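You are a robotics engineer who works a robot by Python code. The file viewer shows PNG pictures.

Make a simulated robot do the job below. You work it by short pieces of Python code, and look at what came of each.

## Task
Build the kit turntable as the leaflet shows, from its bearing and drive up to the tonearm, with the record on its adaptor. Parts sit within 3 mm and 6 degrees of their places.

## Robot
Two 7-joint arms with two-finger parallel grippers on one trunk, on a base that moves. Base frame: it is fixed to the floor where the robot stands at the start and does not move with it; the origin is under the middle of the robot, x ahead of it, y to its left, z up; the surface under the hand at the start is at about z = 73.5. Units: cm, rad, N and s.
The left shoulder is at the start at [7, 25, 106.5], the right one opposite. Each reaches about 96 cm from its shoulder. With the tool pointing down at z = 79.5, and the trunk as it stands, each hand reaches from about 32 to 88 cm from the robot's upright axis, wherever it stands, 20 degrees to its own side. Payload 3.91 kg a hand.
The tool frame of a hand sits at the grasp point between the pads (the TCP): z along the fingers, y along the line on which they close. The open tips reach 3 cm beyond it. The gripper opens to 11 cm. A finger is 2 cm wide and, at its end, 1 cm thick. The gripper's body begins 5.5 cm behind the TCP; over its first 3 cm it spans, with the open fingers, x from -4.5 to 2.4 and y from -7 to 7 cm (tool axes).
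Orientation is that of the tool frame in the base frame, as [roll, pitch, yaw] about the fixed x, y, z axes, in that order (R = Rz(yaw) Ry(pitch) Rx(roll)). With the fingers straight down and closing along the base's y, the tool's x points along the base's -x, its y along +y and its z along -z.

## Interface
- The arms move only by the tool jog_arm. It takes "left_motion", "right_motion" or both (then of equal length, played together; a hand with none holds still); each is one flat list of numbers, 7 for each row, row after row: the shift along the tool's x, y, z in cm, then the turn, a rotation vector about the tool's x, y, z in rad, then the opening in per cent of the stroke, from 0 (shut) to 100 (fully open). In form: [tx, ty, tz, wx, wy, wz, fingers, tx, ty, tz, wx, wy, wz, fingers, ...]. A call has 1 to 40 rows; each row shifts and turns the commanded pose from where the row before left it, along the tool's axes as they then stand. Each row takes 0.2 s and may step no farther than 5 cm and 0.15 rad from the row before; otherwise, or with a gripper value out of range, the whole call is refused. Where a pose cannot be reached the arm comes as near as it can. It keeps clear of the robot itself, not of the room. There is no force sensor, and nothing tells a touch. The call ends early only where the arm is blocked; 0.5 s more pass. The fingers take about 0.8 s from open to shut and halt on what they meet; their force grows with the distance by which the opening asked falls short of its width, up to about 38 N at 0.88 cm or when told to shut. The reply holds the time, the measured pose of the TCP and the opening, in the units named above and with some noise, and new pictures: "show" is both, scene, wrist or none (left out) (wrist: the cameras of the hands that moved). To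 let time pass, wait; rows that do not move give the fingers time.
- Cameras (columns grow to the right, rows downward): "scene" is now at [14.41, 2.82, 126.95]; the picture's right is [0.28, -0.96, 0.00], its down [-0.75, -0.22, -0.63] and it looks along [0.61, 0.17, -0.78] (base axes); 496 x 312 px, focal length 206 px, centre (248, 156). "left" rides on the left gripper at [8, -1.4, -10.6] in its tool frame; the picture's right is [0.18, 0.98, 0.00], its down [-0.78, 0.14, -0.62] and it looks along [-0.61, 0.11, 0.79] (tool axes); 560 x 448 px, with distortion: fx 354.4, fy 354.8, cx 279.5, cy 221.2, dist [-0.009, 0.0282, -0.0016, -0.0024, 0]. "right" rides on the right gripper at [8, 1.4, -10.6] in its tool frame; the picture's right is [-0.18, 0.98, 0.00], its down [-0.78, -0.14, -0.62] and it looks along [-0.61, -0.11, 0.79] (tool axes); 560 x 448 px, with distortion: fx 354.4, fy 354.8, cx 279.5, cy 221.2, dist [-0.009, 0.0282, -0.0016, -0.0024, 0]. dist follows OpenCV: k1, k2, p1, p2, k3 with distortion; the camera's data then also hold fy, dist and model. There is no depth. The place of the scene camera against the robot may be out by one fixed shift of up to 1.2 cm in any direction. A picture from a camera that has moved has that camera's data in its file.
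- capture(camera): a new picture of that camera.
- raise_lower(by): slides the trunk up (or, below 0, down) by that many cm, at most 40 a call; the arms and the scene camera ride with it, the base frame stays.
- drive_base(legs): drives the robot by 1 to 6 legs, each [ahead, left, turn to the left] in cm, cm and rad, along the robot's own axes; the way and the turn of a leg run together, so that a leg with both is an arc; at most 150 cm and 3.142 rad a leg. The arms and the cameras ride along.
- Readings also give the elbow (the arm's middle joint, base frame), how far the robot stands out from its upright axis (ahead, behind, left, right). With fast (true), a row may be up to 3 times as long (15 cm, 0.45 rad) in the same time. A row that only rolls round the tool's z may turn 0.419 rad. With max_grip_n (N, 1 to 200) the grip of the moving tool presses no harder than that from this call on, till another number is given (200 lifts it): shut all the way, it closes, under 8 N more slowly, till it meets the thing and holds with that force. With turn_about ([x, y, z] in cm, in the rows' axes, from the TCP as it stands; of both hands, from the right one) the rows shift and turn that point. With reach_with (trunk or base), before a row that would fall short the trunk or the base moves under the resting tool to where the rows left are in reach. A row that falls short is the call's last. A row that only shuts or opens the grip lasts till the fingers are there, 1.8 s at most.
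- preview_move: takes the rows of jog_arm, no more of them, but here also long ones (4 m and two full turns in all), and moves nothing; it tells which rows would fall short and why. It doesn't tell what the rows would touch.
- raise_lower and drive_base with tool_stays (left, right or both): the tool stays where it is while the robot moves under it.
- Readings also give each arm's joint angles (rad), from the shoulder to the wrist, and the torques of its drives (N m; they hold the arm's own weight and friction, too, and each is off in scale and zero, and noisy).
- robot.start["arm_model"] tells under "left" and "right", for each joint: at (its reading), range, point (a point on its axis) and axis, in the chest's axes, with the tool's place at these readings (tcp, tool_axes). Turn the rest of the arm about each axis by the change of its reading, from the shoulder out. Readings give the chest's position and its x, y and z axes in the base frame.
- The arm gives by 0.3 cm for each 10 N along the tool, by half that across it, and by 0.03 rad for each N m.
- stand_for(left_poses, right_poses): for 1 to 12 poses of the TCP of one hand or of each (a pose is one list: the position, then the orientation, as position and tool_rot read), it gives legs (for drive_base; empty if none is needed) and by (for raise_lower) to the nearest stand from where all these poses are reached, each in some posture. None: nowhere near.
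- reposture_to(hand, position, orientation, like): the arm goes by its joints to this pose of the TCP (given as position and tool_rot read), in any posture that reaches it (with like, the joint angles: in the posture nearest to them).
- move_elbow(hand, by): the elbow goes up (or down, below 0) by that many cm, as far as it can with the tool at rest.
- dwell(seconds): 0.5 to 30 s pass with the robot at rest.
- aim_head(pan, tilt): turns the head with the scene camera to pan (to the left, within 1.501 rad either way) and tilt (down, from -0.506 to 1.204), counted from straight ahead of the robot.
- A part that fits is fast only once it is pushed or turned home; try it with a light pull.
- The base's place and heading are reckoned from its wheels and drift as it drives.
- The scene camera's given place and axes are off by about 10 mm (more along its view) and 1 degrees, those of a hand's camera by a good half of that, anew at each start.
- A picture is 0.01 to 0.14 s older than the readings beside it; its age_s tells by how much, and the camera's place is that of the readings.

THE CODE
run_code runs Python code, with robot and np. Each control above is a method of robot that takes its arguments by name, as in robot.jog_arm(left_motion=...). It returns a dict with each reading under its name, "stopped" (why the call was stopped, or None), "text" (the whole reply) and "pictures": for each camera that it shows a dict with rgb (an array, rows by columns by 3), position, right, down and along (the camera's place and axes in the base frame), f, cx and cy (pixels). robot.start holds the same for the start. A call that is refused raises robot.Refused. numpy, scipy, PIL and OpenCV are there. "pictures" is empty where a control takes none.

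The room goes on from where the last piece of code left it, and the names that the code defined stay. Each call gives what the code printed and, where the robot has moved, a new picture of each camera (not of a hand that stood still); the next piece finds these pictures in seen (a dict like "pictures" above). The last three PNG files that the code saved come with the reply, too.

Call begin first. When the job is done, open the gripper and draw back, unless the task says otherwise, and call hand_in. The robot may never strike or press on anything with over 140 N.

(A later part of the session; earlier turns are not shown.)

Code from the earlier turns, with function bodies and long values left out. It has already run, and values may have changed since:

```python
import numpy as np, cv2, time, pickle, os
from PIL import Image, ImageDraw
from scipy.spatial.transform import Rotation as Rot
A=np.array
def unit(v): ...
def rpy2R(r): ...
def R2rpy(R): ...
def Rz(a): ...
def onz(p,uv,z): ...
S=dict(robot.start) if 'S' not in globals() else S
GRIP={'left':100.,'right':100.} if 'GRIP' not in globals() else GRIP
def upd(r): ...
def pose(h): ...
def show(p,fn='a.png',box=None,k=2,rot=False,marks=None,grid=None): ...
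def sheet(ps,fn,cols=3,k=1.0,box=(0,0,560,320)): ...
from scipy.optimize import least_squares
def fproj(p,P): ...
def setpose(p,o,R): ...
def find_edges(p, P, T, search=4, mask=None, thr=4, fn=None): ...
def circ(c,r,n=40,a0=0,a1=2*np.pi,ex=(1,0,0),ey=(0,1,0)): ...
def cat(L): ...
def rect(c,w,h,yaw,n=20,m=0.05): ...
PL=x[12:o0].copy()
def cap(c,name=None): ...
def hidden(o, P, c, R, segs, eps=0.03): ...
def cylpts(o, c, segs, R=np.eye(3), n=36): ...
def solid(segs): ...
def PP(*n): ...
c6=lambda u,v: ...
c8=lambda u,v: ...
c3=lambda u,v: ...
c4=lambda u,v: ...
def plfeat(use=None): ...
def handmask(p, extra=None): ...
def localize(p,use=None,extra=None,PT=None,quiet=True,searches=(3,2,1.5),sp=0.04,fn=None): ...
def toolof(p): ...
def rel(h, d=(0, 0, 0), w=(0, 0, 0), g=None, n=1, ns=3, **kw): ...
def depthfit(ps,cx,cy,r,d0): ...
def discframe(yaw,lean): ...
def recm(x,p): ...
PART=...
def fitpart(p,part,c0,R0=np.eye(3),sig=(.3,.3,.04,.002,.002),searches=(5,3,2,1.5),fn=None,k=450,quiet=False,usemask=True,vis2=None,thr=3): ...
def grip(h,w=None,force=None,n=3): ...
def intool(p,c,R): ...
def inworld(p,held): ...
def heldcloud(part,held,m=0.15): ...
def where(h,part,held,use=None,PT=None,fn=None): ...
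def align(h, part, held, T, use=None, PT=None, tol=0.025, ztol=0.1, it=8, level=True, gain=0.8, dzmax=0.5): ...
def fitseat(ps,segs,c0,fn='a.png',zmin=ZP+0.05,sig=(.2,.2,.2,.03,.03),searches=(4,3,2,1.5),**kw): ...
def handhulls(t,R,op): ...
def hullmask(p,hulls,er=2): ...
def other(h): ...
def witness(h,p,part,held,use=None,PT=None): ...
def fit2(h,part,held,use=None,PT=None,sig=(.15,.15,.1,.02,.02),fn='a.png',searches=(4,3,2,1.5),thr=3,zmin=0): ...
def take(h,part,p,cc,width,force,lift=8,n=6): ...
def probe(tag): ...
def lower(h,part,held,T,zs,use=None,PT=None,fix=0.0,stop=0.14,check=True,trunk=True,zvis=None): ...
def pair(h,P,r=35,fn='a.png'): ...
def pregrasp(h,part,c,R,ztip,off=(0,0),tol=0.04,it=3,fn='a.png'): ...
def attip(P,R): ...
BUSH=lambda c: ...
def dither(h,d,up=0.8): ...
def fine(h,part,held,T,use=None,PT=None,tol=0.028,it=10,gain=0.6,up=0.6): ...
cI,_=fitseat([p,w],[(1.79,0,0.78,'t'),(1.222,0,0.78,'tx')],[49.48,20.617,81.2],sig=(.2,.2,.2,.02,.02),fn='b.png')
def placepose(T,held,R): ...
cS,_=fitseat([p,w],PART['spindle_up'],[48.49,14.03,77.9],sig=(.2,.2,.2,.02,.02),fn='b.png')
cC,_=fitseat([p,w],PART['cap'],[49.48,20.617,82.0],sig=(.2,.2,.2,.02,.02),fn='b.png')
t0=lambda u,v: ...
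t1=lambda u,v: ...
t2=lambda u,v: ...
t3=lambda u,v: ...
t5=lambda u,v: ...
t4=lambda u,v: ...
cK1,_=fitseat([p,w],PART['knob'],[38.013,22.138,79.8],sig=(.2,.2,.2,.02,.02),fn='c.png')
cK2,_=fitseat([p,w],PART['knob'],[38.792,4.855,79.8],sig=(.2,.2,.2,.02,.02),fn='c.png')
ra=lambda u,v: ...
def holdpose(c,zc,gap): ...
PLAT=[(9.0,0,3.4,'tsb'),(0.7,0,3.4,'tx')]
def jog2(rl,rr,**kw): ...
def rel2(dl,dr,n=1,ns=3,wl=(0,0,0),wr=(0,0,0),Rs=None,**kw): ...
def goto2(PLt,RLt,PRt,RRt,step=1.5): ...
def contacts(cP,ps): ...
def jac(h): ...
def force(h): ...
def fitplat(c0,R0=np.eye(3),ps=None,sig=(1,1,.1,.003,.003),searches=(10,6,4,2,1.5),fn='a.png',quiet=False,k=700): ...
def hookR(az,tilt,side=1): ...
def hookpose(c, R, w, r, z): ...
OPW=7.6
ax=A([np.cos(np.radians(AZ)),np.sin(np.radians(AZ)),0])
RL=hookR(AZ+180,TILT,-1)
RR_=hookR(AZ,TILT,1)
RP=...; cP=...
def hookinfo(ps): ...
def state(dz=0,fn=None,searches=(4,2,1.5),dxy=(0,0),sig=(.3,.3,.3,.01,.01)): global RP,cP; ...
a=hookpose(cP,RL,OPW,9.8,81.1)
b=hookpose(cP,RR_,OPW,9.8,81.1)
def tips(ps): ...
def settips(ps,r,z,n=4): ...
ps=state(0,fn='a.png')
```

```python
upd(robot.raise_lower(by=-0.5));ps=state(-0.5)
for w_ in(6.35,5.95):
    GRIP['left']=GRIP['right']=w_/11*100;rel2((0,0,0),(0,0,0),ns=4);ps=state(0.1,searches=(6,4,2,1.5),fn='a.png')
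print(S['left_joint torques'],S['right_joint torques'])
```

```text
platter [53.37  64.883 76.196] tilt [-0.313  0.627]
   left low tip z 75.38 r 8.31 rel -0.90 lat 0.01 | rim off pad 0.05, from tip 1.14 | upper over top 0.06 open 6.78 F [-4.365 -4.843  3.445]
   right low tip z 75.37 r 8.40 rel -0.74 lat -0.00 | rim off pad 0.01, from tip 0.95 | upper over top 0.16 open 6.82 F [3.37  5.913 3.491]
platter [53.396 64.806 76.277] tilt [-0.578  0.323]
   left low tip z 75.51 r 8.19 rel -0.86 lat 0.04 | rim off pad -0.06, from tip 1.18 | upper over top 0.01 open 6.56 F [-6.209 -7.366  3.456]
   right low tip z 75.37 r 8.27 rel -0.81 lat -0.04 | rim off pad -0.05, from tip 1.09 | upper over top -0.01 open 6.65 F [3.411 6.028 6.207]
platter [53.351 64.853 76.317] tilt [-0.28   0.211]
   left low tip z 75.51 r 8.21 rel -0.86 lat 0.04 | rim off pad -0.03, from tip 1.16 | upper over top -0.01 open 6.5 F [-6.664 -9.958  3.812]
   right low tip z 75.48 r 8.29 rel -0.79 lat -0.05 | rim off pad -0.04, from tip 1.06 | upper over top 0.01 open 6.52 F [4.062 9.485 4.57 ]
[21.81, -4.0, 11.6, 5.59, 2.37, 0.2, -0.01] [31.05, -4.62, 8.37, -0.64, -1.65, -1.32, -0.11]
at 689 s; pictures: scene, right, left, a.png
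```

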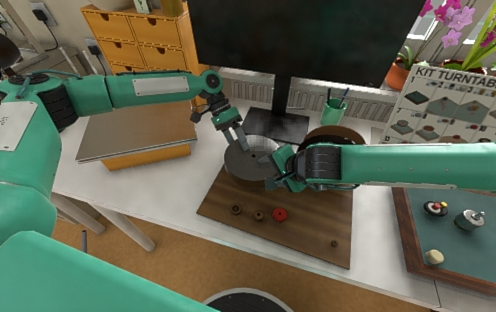

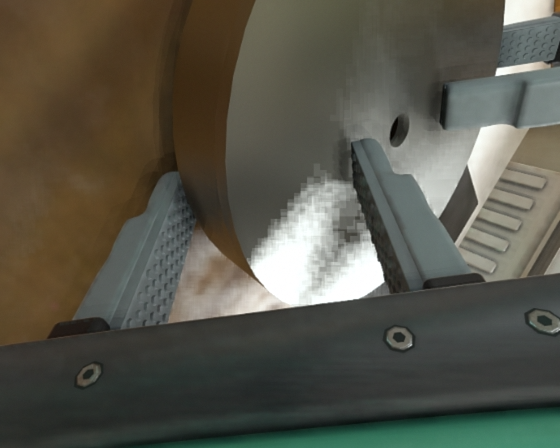

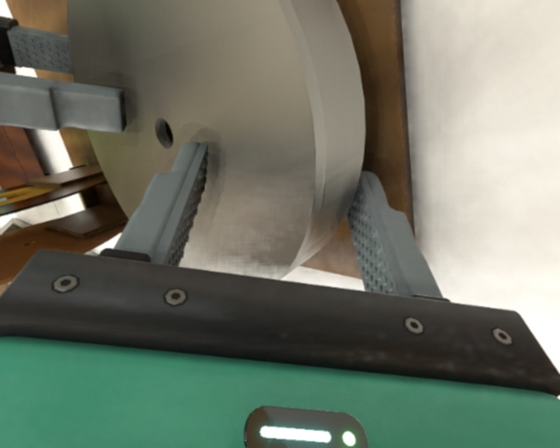

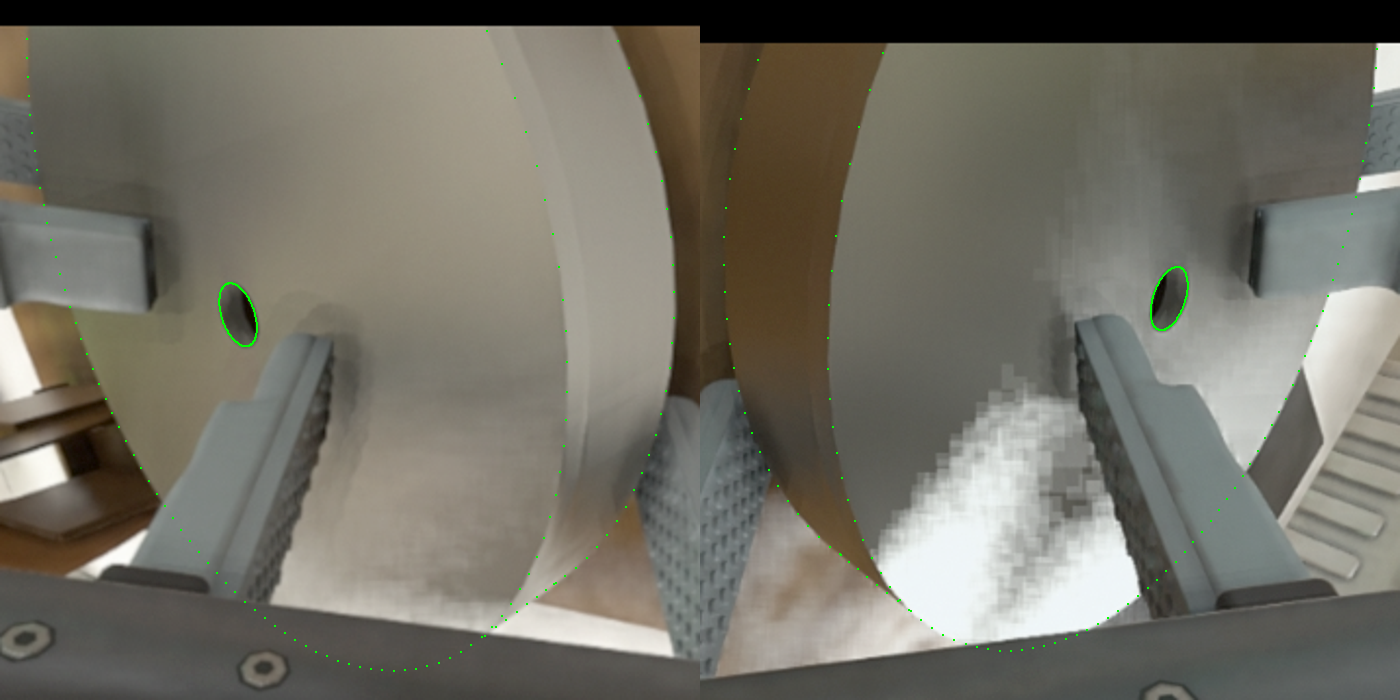

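```python
def heldstate(fn=None,searches=(3,2,1.5)):
    global cP,RP
    ps=[cap('left'),cap('right')];g=[inworld(p,hh) for p,hh in zip(ps,HP)]
    cP,RP,ps=fitplat((g[0][0]+g[1][0])/2,Rot.from_matrix(A([g[0][1],g[1][1]])).mean().as_matrix(),ps,sig=(.3,.3,.3,.01,.01),searches=searches,fn=fn,quiet=True);hookinfo(ps);return ps
HP=[intool(p,cP,RP) for p in ps]
upd(robot.raise_lower(by=1.5));ps=heldstate()
upd(robot.raise_lower(by=2.5));ps=heldstate()
r=upd(robot.drive_base(legs=[[-2,0,0]]));print(r['stopped'],S['robot x, y, heading']);ps=heldstate('a.png')
```

```text
platter [53.418 64.854 77.825] tilt [-0.436  0.276]
   left low tip z 77.02 r 8.24 rel -0.87 lat -0.03 | rim off pad -0.01, from tip 1.16 | upper over top -0.02 open 6.5 F [ -6.126 -10.847   4.361]
   right low tip z 76.96 r 8.32 rel -0.79 lat -0.01 | rim off pad -0.02, from tip 1.04 | upper over top 0.01 open 6.52 F [ 4.575 11.245  3.418]
platter [53.437 64.84  80.257] tilt [-0.491  0.143]
   left low tip z 79.49 r 8.22 rel -0.84 lat 0.01 | rim off pad -0.04, from tip 1.15 | upper over top 0.01 open 6.5 F [-7.592 -9.732  5.74 ]
   right low tip z 79.38 r 8.29 rel -0.80 lat -0.05 | rim off pad -0.03, from tip 1.07 | upper over top -0.01 open 6.52 F [3.438 8.447 5.036]
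None [-2.41, 51.5, -0.003]
platter [51.443 64.867 80.337] tilt [-0.541  0.323]
   left low tip z 79.57 r 8.27 rel -0.86 lat -0.02 | rim off pad 0.01, from tip 1.13 | upper over top -0.00 open 6.5 F [ -5.769 -10.78    3.154]
   right low tip z 79.49 r 8.36 rel -0.75 lat 0.02 | rim off pad -0.01, from tip 0.99 | upper over top 0.03 open 6.52 F [ 4.933 10.05   3.244]
at 692 s; pictures: scene, right, left, a.png
```

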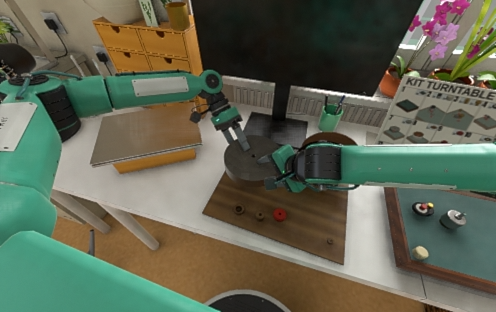

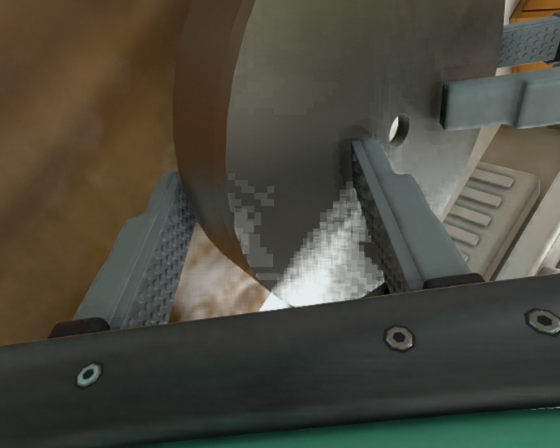

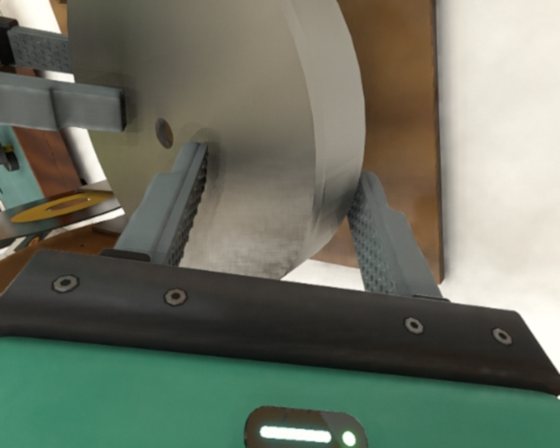

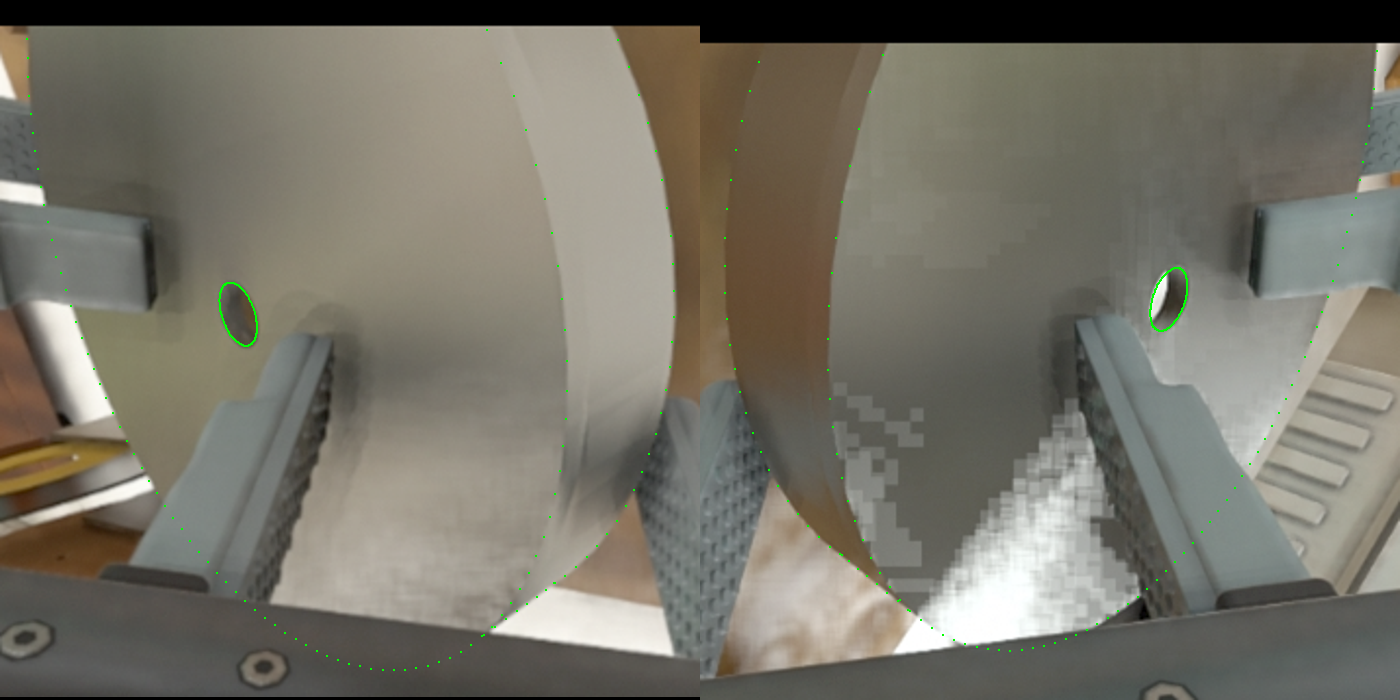

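```python
upd(robot.raise_lower(by=6));ps=heldstate()
upd(robot.raise_lower(by=8.7));ps=heldstate()
r=upd(robot.drive_base(legs=[[-2.7,-6,0]]));print(r['stopped'],S['robot x, y, heading']);ps=heldstate()
r=upd(robot.drive_base(legs=[[0,-20,0]]));print(r['stopped'],S['robot x, y, heading']);ps=heldstate('a.png')
```

```text
platter [51.519 64.863 86.248] tilt [-0.397  0.238]
   left low tip z 85.48 r 8.23 rel -0.84 lat 0.03 | rim off pad -0.04, from tip 1.14 | upper over top 0.01 open 6.49 F [-7.605 -8.744  5.622]
   right low tip z 85.43 r 8.31 rel -0.76 lat 0.01 | rim off pad -0.04, from tip 1.02 | upper over top 0.03 open 6.51 F [3.276 6.996 5.206]
platter [51.539 64.866 94.981] tilt [-0.312  0.112]
   left low tip z 94.21 r 8.21 rel -0.82 lat 0.01 | rim off pad -0.06, from tip 1.13 | upper over top 0.03 open 6.49 F [ -7.381 -10.015   5.512]
   right low tip z 94.14 r 8.29 rel -0.79 lat -0.01 | rim off pad -0.04, from tip 1.07 | upper over top 0.00 open 6.51 F [3.185 8.198 5.432]
None [-4.96, 45.53, 0.003]
platter [48.865 59.092 94.895] tilt [-0.259  0.208]
   left low tip z 94.11 r 8.26 rel -0.83 lat 0.06 | rim off pad -0.01, from tip 1.11 | upper over top 0.01 open 6.49 F [ -6.065 -10.878   3.471]
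   right low tip z 94.08 r 8.32 rel -0.76 lat -0.01 | rim off pad -0.02, from tip 1.02 | upper over top 0.04 open 6.51 F [4.557 9.747 4.124]
None [-4.96, 25.41, -0.003]
platter [48.824 39.564 94.977] tilt [-0.168  0.111]
   left low tip z 94.18 r 8.20 rel -0.82 lat 0.06 | rim off pad -0.07, from tip 1.14 | upper over top 0.02 open 6.49 F [ -6.27  -12.042   3.966]
   right low tip z 94.17 r 8.27 rel -0.78 lat -0.03 | rim off pad -0.05, from tip 1.07 | upper over top 0.01 open 6.51 F [3.685 5.113 5.031]
at 698 s; pictures: scene, right, left, a.png
```

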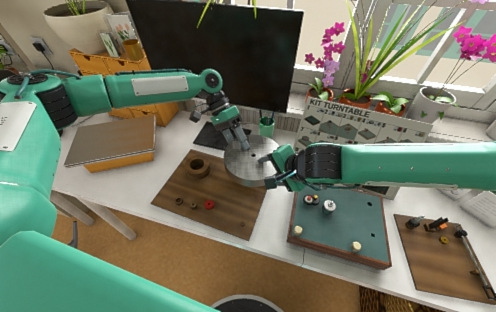

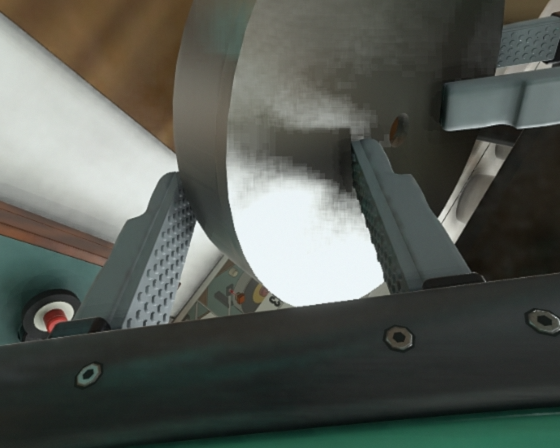

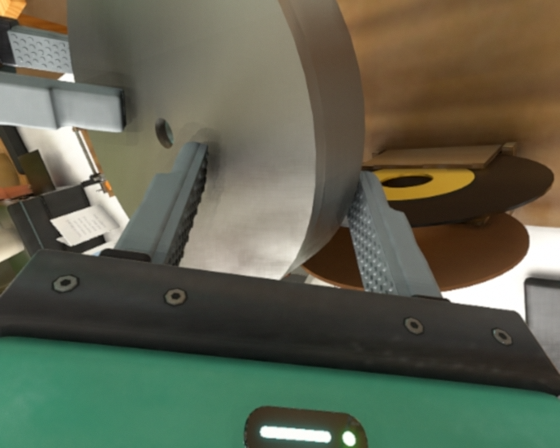

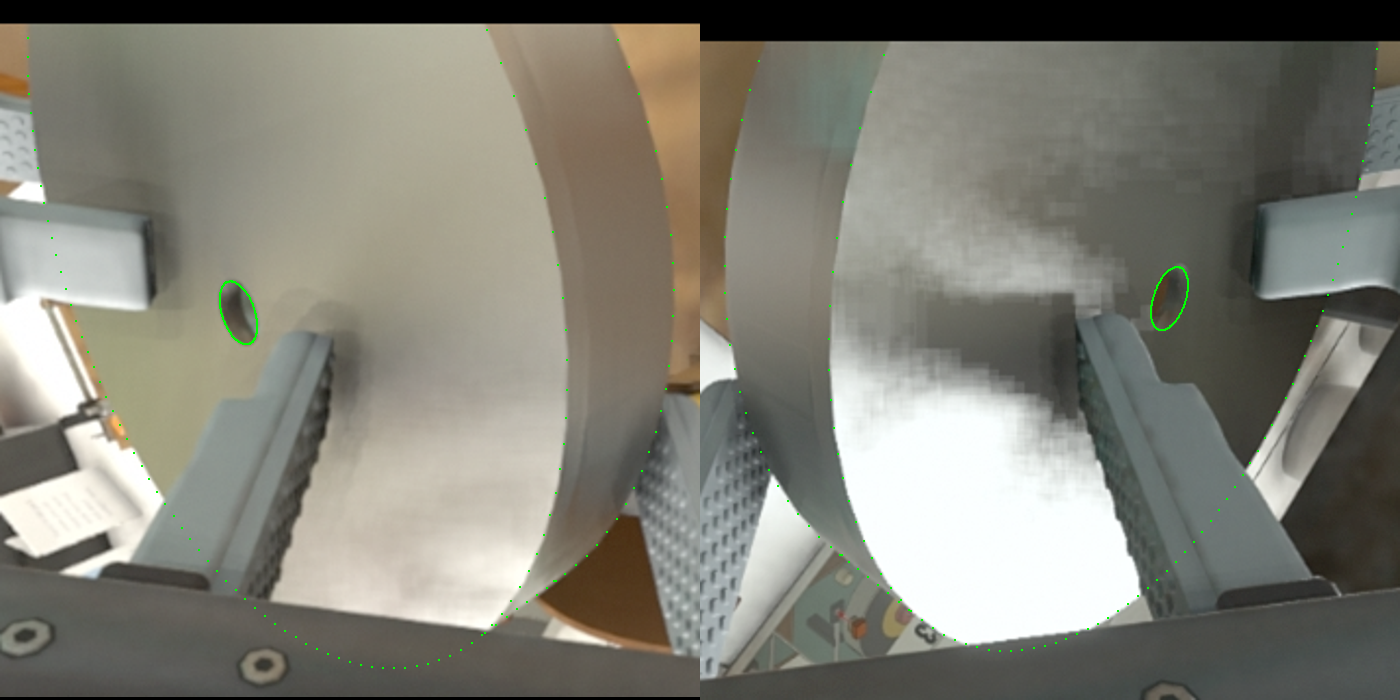

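```python
import os
txt=''.join('##### lib%d\n'%i+open(f'lib{i}.py').read() for i in range(11) if os.path.exists(f'lib{i}.py'))
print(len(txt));open('alllib.txt','w').write(txt);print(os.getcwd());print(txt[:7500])
```

```text
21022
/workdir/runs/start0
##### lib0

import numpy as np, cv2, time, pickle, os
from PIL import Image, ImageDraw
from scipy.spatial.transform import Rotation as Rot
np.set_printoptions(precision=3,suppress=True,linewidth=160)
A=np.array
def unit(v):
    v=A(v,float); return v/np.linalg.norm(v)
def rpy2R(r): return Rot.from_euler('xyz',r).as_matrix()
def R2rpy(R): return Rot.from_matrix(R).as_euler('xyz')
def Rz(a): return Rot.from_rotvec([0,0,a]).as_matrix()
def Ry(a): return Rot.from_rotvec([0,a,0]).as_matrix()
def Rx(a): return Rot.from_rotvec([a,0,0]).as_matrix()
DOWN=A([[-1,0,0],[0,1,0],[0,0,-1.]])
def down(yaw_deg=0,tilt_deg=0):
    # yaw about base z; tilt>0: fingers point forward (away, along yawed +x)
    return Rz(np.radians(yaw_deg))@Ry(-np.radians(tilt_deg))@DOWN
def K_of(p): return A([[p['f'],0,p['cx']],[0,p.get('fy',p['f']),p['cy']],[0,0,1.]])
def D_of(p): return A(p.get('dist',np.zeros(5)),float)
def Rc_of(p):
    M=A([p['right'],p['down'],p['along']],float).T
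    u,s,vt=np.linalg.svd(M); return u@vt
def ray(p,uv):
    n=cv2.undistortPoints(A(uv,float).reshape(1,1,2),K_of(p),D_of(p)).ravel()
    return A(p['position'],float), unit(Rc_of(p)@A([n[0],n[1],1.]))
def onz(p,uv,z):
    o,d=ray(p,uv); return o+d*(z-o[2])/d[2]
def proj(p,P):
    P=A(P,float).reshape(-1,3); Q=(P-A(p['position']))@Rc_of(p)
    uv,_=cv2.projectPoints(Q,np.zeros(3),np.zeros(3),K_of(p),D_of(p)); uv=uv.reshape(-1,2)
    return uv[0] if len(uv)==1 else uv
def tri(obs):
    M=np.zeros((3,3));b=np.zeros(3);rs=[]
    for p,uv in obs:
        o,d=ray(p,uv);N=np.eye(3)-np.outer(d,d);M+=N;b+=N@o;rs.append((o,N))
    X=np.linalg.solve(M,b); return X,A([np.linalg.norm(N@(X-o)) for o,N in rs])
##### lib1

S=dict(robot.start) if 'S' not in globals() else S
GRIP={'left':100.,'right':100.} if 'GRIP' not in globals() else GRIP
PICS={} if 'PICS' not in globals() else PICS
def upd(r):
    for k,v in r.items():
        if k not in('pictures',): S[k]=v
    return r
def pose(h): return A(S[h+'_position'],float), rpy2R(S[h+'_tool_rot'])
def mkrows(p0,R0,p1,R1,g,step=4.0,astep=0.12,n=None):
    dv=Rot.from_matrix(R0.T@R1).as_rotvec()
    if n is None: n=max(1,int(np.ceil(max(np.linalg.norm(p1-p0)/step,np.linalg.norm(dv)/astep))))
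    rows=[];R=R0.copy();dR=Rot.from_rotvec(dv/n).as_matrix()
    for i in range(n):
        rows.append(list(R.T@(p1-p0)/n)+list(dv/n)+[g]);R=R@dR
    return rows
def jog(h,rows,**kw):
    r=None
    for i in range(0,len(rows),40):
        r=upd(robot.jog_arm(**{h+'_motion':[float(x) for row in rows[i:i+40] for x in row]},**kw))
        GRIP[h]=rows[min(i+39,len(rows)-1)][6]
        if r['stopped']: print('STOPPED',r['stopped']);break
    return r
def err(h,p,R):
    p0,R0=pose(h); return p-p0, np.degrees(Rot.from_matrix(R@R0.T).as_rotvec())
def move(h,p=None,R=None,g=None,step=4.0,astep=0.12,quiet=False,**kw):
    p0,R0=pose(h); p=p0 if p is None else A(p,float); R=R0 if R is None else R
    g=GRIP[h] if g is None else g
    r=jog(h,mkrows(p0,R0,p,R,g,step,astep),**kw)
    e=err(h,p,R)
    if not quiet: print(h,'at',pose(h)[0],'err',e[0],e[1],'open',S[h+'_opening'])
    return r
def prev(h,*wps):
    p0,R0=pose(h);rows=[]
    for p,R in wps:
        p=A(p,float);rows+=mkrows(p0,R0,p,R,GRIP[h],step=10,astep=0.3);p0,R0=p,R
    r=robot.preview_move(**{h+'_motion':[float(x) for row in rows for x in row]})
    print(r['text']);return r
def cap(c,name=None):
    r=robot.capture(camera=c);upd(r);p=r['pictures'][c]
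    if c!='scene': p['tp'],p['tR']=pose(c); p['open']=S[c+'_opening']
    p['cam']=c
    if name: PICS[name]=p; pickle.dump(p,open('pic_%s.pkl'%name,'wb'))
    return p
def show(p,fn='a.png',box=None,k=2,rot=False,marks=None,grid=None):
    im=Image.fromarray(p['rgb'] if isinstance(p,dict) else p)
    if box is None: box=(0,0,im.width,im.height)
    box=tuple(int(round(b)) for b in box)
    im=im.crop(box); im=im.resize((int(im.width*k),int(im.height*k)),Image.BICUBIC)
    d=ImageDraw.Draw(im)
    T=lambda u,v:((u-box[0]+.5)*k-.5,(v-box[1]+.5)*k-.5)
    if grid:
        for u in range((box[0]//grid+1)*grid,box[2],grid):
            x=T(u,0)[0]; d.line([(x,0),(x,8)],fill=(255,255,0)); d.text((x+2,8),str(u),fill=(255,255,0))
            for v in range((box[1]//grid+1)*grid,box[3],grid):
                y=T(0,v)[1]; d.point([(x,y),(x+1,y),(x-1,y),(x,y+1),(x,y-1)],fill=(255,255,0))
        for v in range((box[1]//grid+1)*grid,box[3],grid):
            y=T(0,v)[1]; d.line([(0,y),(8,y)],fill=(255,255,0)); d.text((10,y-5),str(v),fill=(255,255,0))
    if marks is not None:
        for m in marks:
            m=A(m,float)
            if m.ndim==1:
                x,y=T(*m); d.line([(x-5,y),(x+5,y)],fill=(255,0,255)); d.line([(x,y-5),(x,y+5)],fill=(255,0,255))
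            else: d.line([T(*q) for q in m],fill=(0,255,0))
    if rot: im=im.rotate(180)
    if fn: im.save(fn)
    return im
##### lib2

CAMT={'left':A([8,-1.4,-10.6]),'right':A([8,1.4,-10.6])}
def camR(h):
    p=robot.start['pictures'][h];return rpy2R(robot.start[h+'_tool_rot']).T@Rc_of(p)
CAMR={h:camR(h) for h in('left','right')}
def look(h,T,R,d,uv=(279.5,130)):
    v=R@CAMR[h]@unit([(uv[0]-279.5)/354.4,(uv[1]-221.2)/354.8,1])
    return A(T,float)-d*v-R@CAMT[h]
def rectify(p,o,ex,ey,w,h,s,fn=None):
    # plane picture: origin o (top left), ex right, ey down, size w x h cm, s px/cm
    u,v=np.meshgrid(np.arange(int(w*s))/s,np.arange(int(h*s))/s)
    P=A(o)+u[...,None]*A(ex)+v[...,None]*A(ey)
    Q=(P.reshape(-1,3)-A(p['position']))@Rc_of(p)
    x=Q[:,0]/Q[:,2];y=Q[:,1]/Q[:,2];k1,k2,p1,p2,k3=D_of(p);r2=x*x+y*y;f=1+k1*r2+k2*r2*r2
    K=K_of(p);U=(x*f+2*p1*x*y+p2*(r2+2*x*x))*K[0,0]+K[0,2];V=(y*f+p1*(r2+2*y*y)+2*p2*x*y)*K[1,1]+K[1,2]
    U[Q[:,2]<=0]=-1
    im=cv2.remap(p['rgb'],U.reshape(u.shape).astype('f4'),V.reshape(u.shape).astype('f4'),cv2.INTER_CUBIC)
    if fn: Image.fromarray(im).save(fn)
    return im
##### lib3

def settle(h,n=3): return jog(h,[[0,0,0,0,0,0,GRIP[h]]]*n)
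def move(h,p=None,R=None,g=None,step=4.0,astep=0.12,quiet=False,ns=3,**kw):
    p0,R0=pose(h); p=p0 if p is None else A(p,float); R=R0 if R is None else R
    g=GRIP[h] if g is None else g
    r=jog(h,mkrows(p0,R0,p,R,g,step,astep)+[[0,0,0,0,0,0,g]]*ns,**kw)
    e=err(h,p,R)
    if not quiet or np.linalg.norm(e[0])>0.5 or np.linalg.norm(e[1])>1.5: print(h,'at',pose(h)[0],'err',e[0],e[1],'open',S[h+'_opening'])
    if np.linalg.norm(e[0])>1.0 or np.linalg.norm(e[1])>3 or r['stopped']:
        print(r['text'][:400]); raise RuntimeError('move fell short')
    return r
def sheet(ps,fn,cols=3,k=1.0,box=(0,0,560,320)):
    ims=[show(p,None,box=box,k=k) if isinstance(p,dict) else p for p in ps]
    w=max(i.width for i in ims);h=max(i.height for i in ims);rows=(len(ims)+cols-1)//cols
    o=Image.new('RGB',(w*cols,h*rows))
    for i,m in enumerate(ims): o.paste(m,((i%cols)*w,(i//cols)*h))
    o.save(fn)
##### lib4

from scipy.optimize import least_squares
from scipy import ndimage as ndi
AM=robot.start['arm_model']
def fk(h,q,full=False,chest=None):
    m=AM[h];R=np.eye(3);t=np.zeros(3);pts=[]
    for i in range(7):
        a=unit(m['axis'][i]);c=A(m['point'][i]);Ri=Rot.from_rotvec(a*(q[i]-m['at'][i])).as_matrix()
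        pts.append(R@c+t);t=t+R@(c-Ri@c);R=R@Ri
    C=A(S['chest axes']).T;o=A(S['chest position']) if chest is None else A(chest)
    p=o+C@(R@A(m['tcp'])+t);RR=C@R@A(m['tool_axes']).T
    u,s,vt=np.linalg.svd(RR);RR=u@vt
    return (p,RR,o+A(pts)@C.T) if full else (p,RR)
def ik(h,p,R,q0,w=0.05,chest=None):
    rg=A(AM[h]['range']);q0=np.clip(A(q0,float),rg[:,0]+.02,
at 698 s; pictures: none, as the robot has not moved
```

```python
src='''
WC=[np.eye(3),np.zeros(3)] if 'WC' not in globals() else WC   # true = WC[0]@odom+WC[1]
def upd(r):
    Rw,tw=WC
    if r.get('_done'): return r
    r['_done']=True
    for h in('left','right'):
        if h+'_position' in r:
            r[h+'_position']=list(Rw@A(r[h+'_position'],float)+tw);r[h+'_tool_rot']=list(R2rpy(Rw@rpy2R(r[h+'_tool_rot'])))
        if h+'_elbow' in r: r[h+'_elbow']=np.round(Rw@A(r[h+'_elbow'],float)+tw,1)
    if 'chest position' in r:
        r['chest position']=Rw@A(r['chest position'],float)+tw;r['chest axes']=A(r['chest axes'],float)@Rw.T
    for p in r.get('pictures',{}).values():
        p['position']=Rw@A(p['position'],float)+tw
        for k in('right','down','along'): p[k]=Rw@A(p[k],float)
    for k,v in r.items():
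        if k not in('pictures','_done'): S[k]=v
    return r
def repost(h,p,R,like=None):
    Rw,tw=WC;kw={} if like is None else {'like':[float(x) for x in like]}
    r=upd(robot.reposture_to(hand=h,position=[float(x) for x in Rw.T@(A(p,float)-tw)],orientation=[float(x) for x in R2rpy(Rw.T@R)],**kw))
    print(h,pose(h)[0],S[h+'_joint angles'],S[h+'_elbow'],r['stopped']);return r
def addWC(yaw,d,about):
    # new true = Rz(yaw)(old-about)+about+d
    R=Rz(yaw);about=A(about,float);WC[1]=R@(WC[1]-about)+about+A(d,float);WC[0]=R@WC[0];print('WC',WC[1],np.degrees(R2rpy(WC[0])))
'''
open('lib16.py','w').write(src);exec(src)
r=upd(robot.drive_base(legs=[[0,-13,0]]));print(r['stopped'],S['robot x, y, heading'])
ps=heldstate('a.png')
sheet([show(q,None,k=1.4,rot=True) for q in ps],'b.png',cols=2)
```

```text
None [-5.03, 13.21, -0.01]
platter [48.806 26.757 94.917] tilt [-0.124  0.151]
   left low tip z 94.08 r 8.22 rel -0.86 lat 0.02 | rim off pad -0.03, from tip 1.16 | upper over top -0.01 open 6.49 F [ -6.044 -12.273   3.751]
   right low tip z 94.14 r 8.30 rel -0.75 lat 0.00 | rim off pad -0.05, from tip 1.03 | upper over top 0.04 open 6.51 F [3.791 4.285 5.57 ]
at 699 s; pictures: scene, right, left, a.png, b.png
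```

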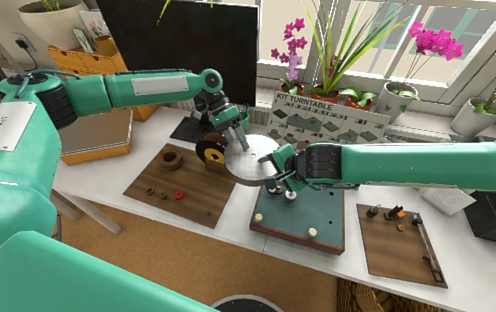

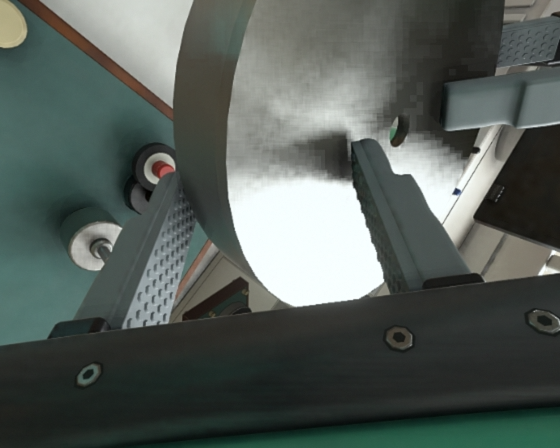

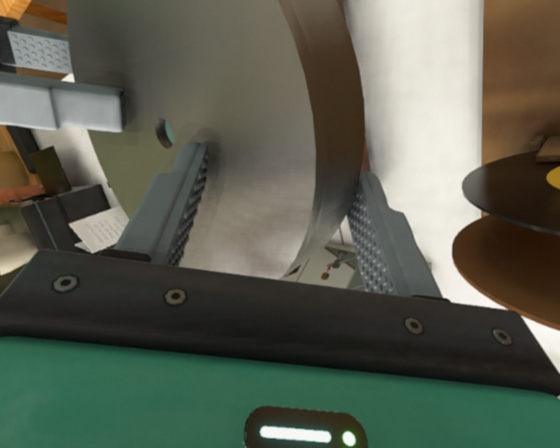

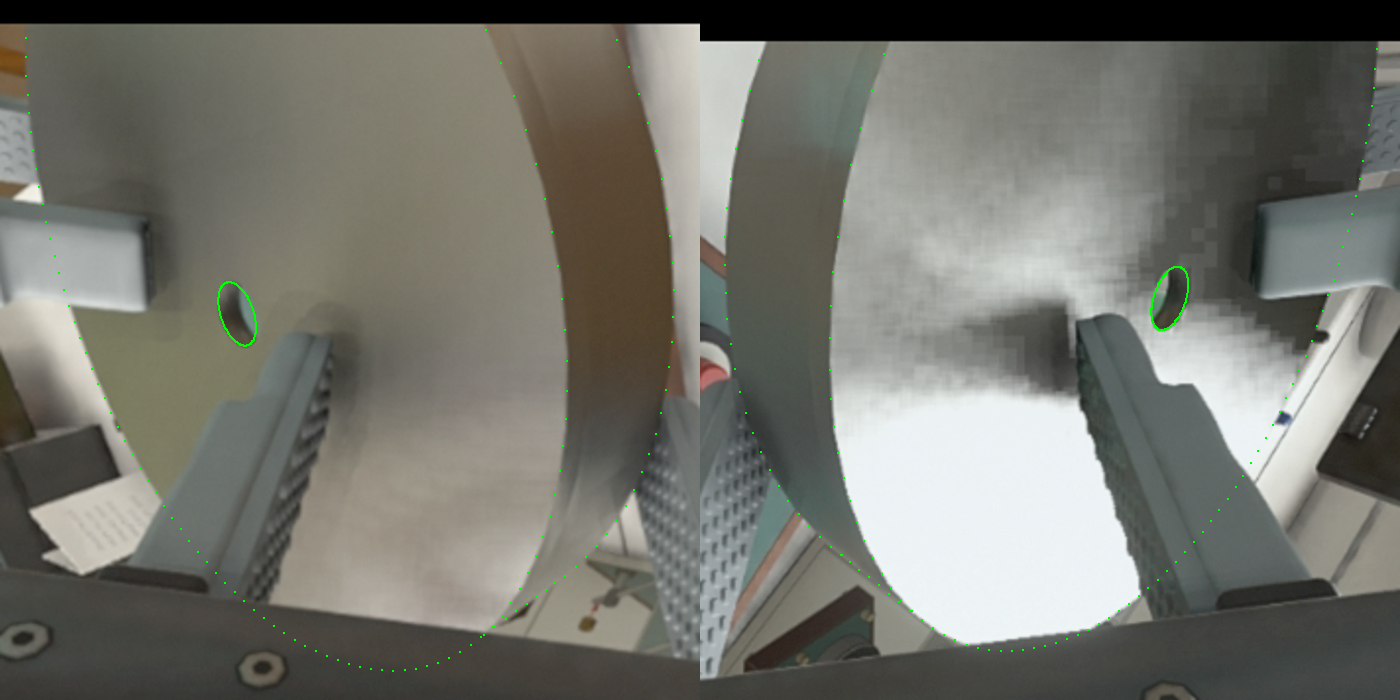

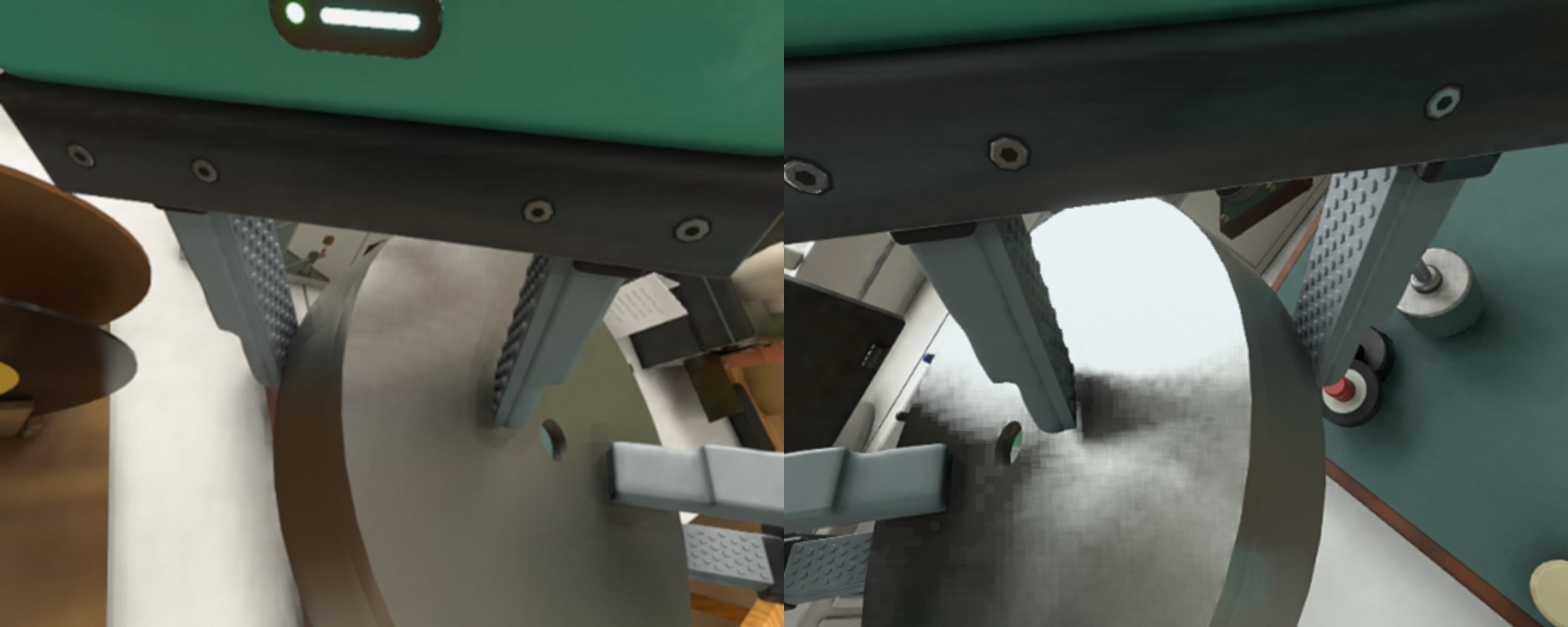

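```python
print(PL);print({k:v for k,v in PART.items()});print(PLAT)
pl,pr=cap('left','MIDL'),cap('right','MIDR')
def overlay(p,PT,fn=None,k=2,box=(0,0,560,340),extra=[]):
    im=show(p,None,box=box,k=k).point(lambda v:int(255*(v/255)**0.7));d=ImageDraw.Draw(im);P=PT[0];P=P[((P-p['position'])@p['R'][:,2])>2]
    for u,v in fproj(p,P):
        a,b=(u-box[0]+.5)*k-.5,(v-box[1]+.5)*k-.5;d.rectangle([a-.6,b-.6,a+.6,b+.6],fill=(255,0,255))
    if fn: im.save(fn)
    return im
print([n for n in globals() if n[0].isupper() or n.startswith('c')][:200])
PT=cat([plfeat(('piv','sq','rect')),circ([48.5,14.05,83.39],1.4,30),circ([38.03,22.12,81.6],1.1,30),circ([38.79,4.86,81.6],1.1,30)])
sheet([overlay(pl,PT,k=1.8),overlay(pr,PT,k=1.8)],'a.png',cols=2)
```

```text
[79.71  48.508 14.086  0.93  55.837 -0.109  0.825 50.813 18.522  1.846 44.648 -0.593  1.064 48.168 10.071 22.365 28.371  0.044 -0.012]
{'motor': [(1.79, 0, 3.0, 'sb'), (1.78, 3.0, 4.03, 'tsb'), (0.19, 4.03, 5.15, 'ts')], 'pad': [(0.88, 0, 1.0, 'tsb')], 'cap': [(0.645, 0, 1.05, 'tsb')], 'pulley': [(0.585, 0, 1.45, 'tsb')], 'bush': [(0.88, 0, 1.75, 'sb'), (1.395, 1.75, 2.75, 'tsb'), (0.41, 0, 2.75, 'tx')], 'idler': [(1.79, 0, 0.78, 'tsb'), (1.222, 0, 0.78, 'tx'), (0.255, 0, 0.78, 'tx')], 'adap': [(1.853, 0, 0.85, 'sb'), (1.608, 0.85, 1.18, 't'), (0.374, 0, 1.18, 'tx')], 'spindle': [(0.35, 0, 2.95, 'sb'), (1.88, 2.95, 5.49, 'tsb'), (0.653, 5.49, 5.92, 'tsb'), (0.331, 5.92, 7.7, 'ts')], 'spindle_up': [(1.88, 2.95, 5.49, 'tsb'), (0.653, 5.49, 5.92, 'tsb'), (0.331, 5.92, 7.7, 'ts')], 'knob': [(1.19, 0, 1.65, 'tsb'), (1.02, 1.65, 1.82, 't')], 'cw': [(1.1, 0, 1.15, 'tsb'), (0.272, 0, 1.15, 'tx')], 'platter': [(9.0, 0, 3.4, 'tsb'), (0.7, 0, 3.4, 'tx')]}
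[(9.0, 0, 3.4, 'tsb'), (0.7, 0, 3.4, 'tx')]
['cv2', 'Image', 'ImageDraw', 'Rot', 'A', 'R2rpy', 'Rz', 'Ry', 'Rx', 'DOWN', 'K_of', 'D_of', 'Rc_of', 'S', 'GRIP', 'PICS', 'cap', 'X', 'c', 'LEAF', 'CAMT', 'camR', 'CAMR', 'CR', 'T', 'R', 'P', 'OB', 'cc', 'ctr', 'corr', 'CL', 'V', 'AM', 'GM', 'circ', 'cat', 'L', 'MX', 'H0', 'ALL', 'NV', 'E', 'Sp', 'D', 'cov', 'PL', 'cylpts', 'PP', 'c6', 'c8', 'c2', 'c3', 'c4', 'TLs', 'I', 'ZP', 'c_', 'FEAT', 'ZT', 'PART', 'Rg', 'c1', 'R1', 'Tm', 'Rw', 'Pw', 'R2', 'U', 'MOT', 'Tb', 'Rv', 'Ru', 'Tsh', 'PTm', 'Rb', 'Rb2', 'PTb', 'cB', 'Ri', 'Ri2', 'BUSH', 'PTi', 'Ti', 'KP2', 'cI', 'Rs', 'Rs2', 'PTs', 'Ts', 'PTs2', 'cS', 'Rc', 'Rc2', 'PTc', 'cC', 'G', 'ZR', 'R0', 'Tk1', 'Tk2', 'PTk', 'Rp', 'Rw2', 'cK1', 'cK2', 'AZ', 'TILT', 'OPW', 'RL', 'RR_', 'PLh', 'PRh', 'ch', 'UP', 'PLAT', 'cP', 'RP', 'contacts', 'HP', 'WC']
at 699 s; pictures: none, as the robot has not moved
```

View /workdir/runs/start0/a.png

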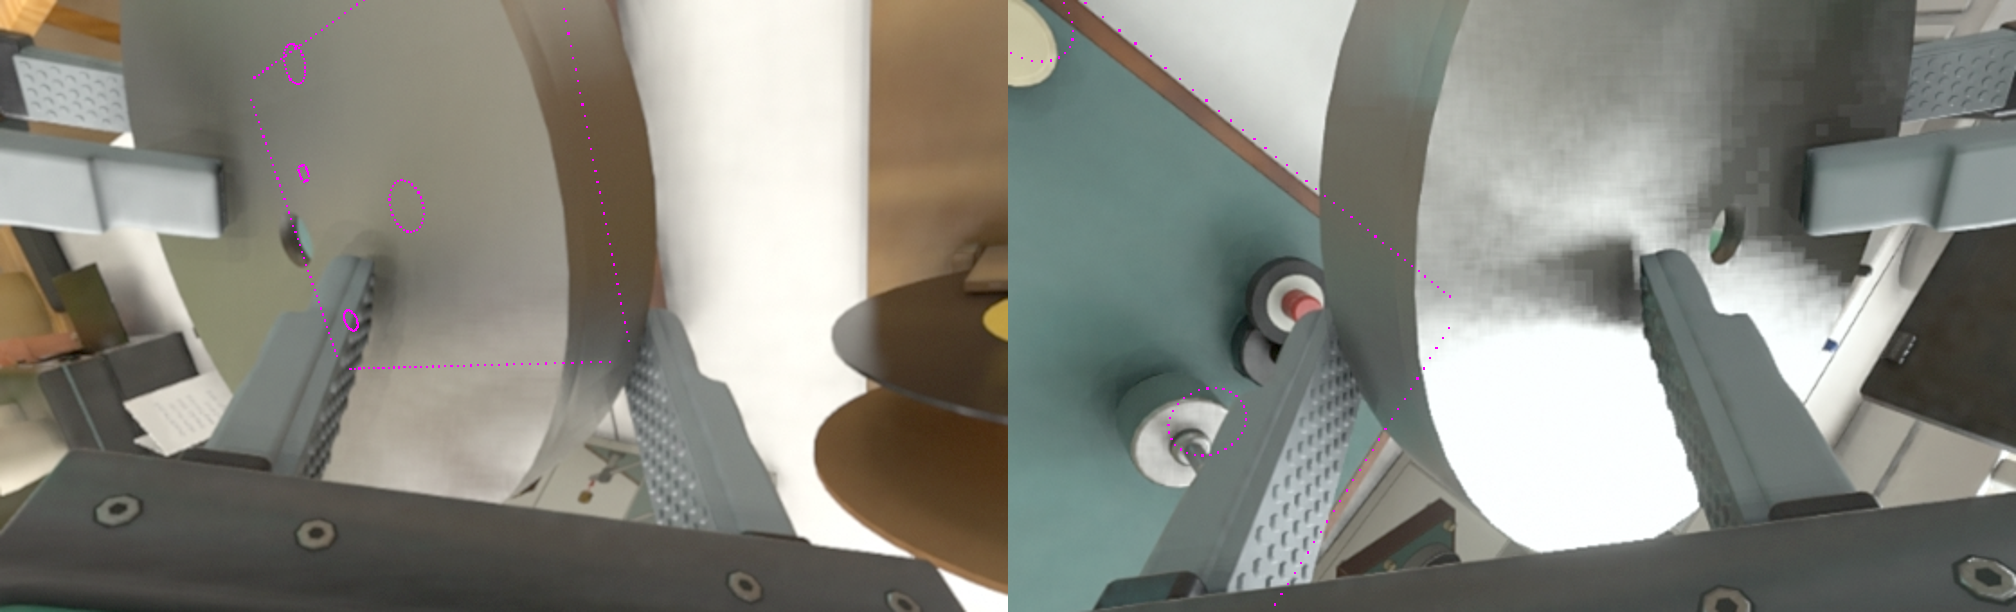

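```python
for n in ['cS','cI','cC','cK1','cK2','cB','MOT','Ts']: print(n,globals()[n])
def partsPT(p,names=('S','I','C','K1','K2')):
    L=[]
    tab={'S':(cS,PART['spindle_up']),'I':(cI,PART['idler']),'C':(cC,PART['cap']),'K1':(cK1,PART['knob']),'K2':(cK2,PART['knob'])}
    for n in names:
        c,sg=tab[n];c=A(c[0] if isinstance(c,tuple) else c,float);P,T=cylpts(p['position'],c,sg);v=~hidden(p['position'],P,c,np.eye(3),solid(sg));L.append((P[v],T[v]))
    return cat(L)
sheet([overlay(q,cat([plfeat(('piv','sq','rect')),partsPT(q)]),k=1.8) for q in(pl,pr)],'ov.png',cols=2)
```

```text
cS [48.503 14.063 77.901]
cI [49.474 20.608 81.205]
cC [49.449 20.609 82.046]
cK1 [38.032 22.122 79.786]
cK2 [38.793  4.857 79.775]
cB [48.492 14.032 77.954]
MOT [(1.78, 3.0, 4.03, 'ts'), (0.19, 4.03, 5.15, 'ts')]
Ts [48.49 14.03 80.7 ]
at 699 s; pictures: none, as the robot has not moved
```

```python
src='''
def partsPT(p,names=('S','I','C','K1','K2')):
    L=[]
    tab={'S':(cS,PART['spindle_up']),'I':(cI,PART['idler']),'C':(cC,PART['cap']),'K1':(cK1,PART['knob']),'K2':(cK2,PART['knob'])}
    for n in names:
        c,sg=tab[n];c=A(c,float);P,T=cylpts(p['position'],c,sg);v=~hidden(p['position'],P,c,np.eye(3),solid(sg));L.append((P[v],T[v]))
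    return cat(L)
def overlay(p,PT,fn=None,k=2,box=(0,0,560,340)):
    im=show(p,None,box=box,k=k).point(lambda v:int(255*(v/255)**0.7));d=ImageDraw.Draw(im);P=PT[0];P=P[((P-p['position'])@p['R'][:,2])>2]
    for u,v in fproj(p,P):
        a,b=(u-box[0]+.5)*k-.5,(v-box[1]+.5)*k-.5;d.rectangle([a-.6,b-.6,a+.6,b+.6],fill=(255,0,255))
    if fn: im.save(fn)
    return im
def outer(n=50): m=PL;return rect([m[13],m[14],m[0]],m[15]+1.4,m[16]+1.4,m[17],n)
C0=A([48.5,14.06,80.])
def moved(p,x):
    R=Rz(x[3]);q=setpose(p,R@(p['position']-C0)+C0+x[:3],R@p['R'])
    if 'raw' in p: q['raw']=(R@(p['raw'][0]-C0)+C0+x[:3],R@p['raw'][1])
    return q
def register(ps,ptf,masks,x0=(0,0,0,0),sig=(1,1,.05,.02),searches=(8,5,3,2,1.5),fn='ov.png',thr=3):
    # x: shift and yaw (about C0) that brings the cameras into the true frame
    x=A(x0,float);x0=x.copy();PTs=[ptf(moved(p,x)) for p in ps]
    for se in searches:
        E=[]
        for p,(P,T),mk in zip(ps,PTs,masks):
            q=moved(p,x);ok,uv,n=find_edges(q,P,T,se,mk,thr);ok&=((P-q['position'])@q['R'][:,2])>2;E.append((ok,uv,n))
        def f(x):
            r=[(x-x0)/A(sig)]
            for p,(P,T),(ok,uv,n) in zip(ps,PTs,E):
                e=((fproj(moved(p,x),P[ok])-uv[ok])*n[ok]).sum(1)/0.6;r.append(np.sign(e)*np.sqrt(np.log1p(e*e)))
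            return np.concatenate(r)
        s=least_squares(f,x,x_scale='jac');x=s.x
    print('reg',x[:3],'yaw %.2f deg'%np.degrees(x[3]),'sd',np.sqrt(np.diag(np.linalg.pinv(s.jac.T@s.jac))),'rms %.2f'%np.sqrt(np.mean(s.fun**2)),'n',[int(e[0].sum()) for e in E])
    if fn: sheet([overlay(moved(p,x),(P[e[0]],T[e[0]]),k=1.8) for p,(P,T),e in zip(ps,PTs,E)],fn,cols=2)
    return x
def platmask(p,c,R=np.eye(3)):
    H=np.vstack([circ([0,0,z],9.05,60)[0] for z in(0,3.4)])@R.T+c
    H=H[((H-p['position'])@p['R'][:,2])>1.2]
    return handmask(p)&hullmask(p,[H],er=3)
'''
open('lib17.py','w').write(src);exec(src)
g=onz(pr,(95.5,244.5),83.39);print(g)
ptf=lambda q:cat([plfeat(('piv','sq','rect')),partsPT(q)])
x=register([pl,pr],ptf,[platmask(q,cP,RP) for q in(pl,pr)],x0=(48.5-g[0],14.03-g[1],0,0))
```

```text
[47.988 12.992 83.39 ]
reg [0.132 0.933 0.071] yaw 0.46 deg sd [0.009 0.005 0.021 0.001] rms 0.57 n [0, 203]
at 699 s; pictures: none, as the robot has not moved
```

View /workdir/runs/start0/ov.png

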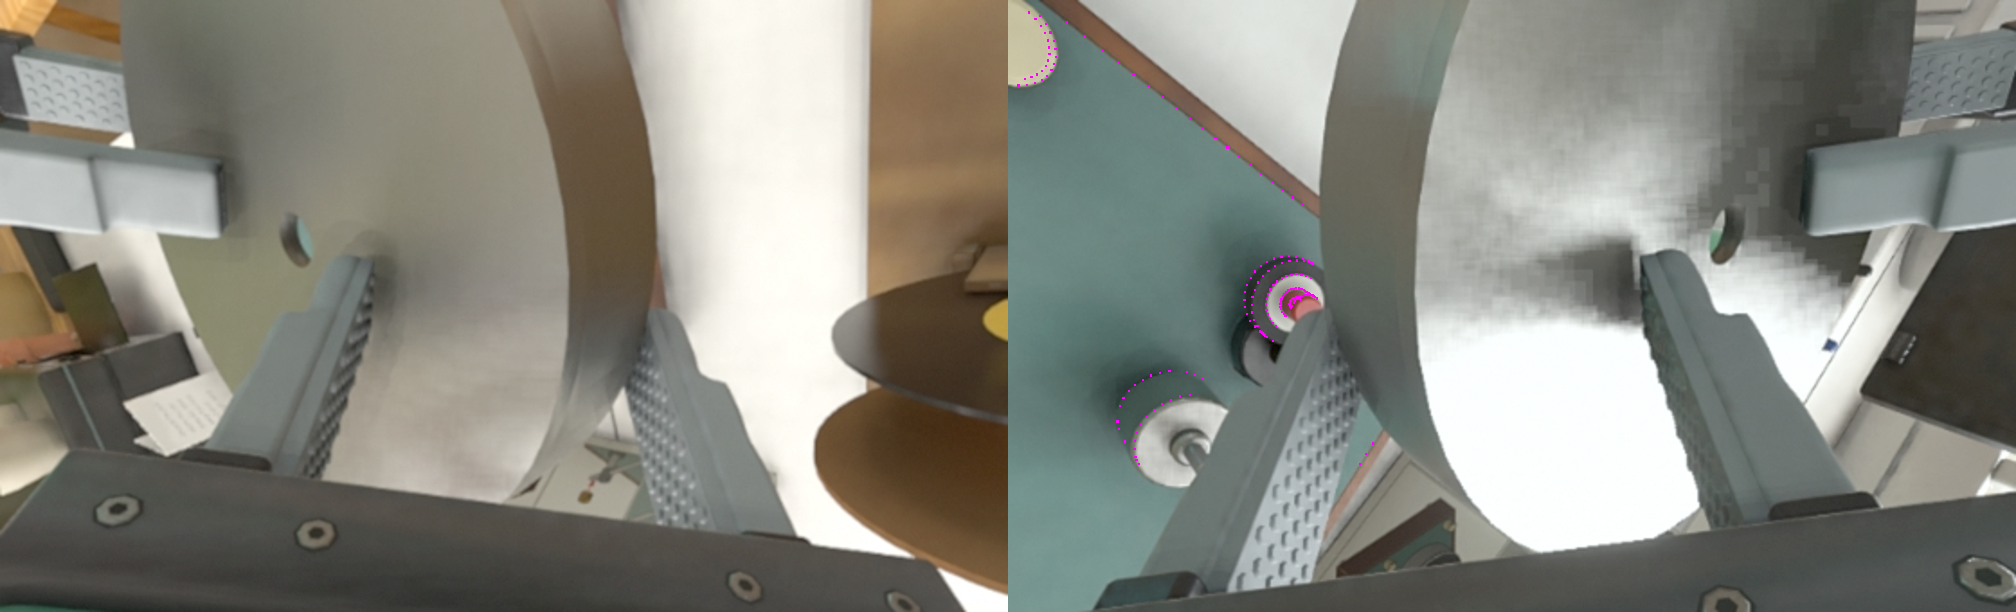

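```python
addWC(x[3],[x[0],x[1],0],C0)
r=upd(robot.drive_base(legs=[[-0.33,-13.6,0]]));print(r['stopped'],S['robot x, y, heading'])
ps=heldstate()
x=register(ps,ptf,[platmask(q,cP,RP) for q in ps],searches=(12,8,5,3,2,1.5),fn='ov2.png')
```

```text
WC [0.247 0.541 0.   ] [0.    0.    0.463]
None [-5.86, 0.16, -0.009]
platter [48.47  13.782 95.002] tilt [-0.322  0.139]
   left low tip z 94.20 r 8.24 rel -0.85 lat 0.05 | rim off pad -0.02, from tip 1.14 | upper over top -0.00 open 6.49 F [-7.114 -8.796  4.022]
   right low tip z 94.17 r 8.29 rel -0.78 lat -0.09 | rim off pad -0.04, from tip 1.06 | upper over top -0.00 open 6.47 F [ 5.223 12.159  2.726]
reg [ 0.073 -0.08   0.076] yaw -0.13 deg sd [0.006 0.009 0.025 0.001] rms 0.56 n [232, 45]
at 701 s; pictures: scene, right, left
```

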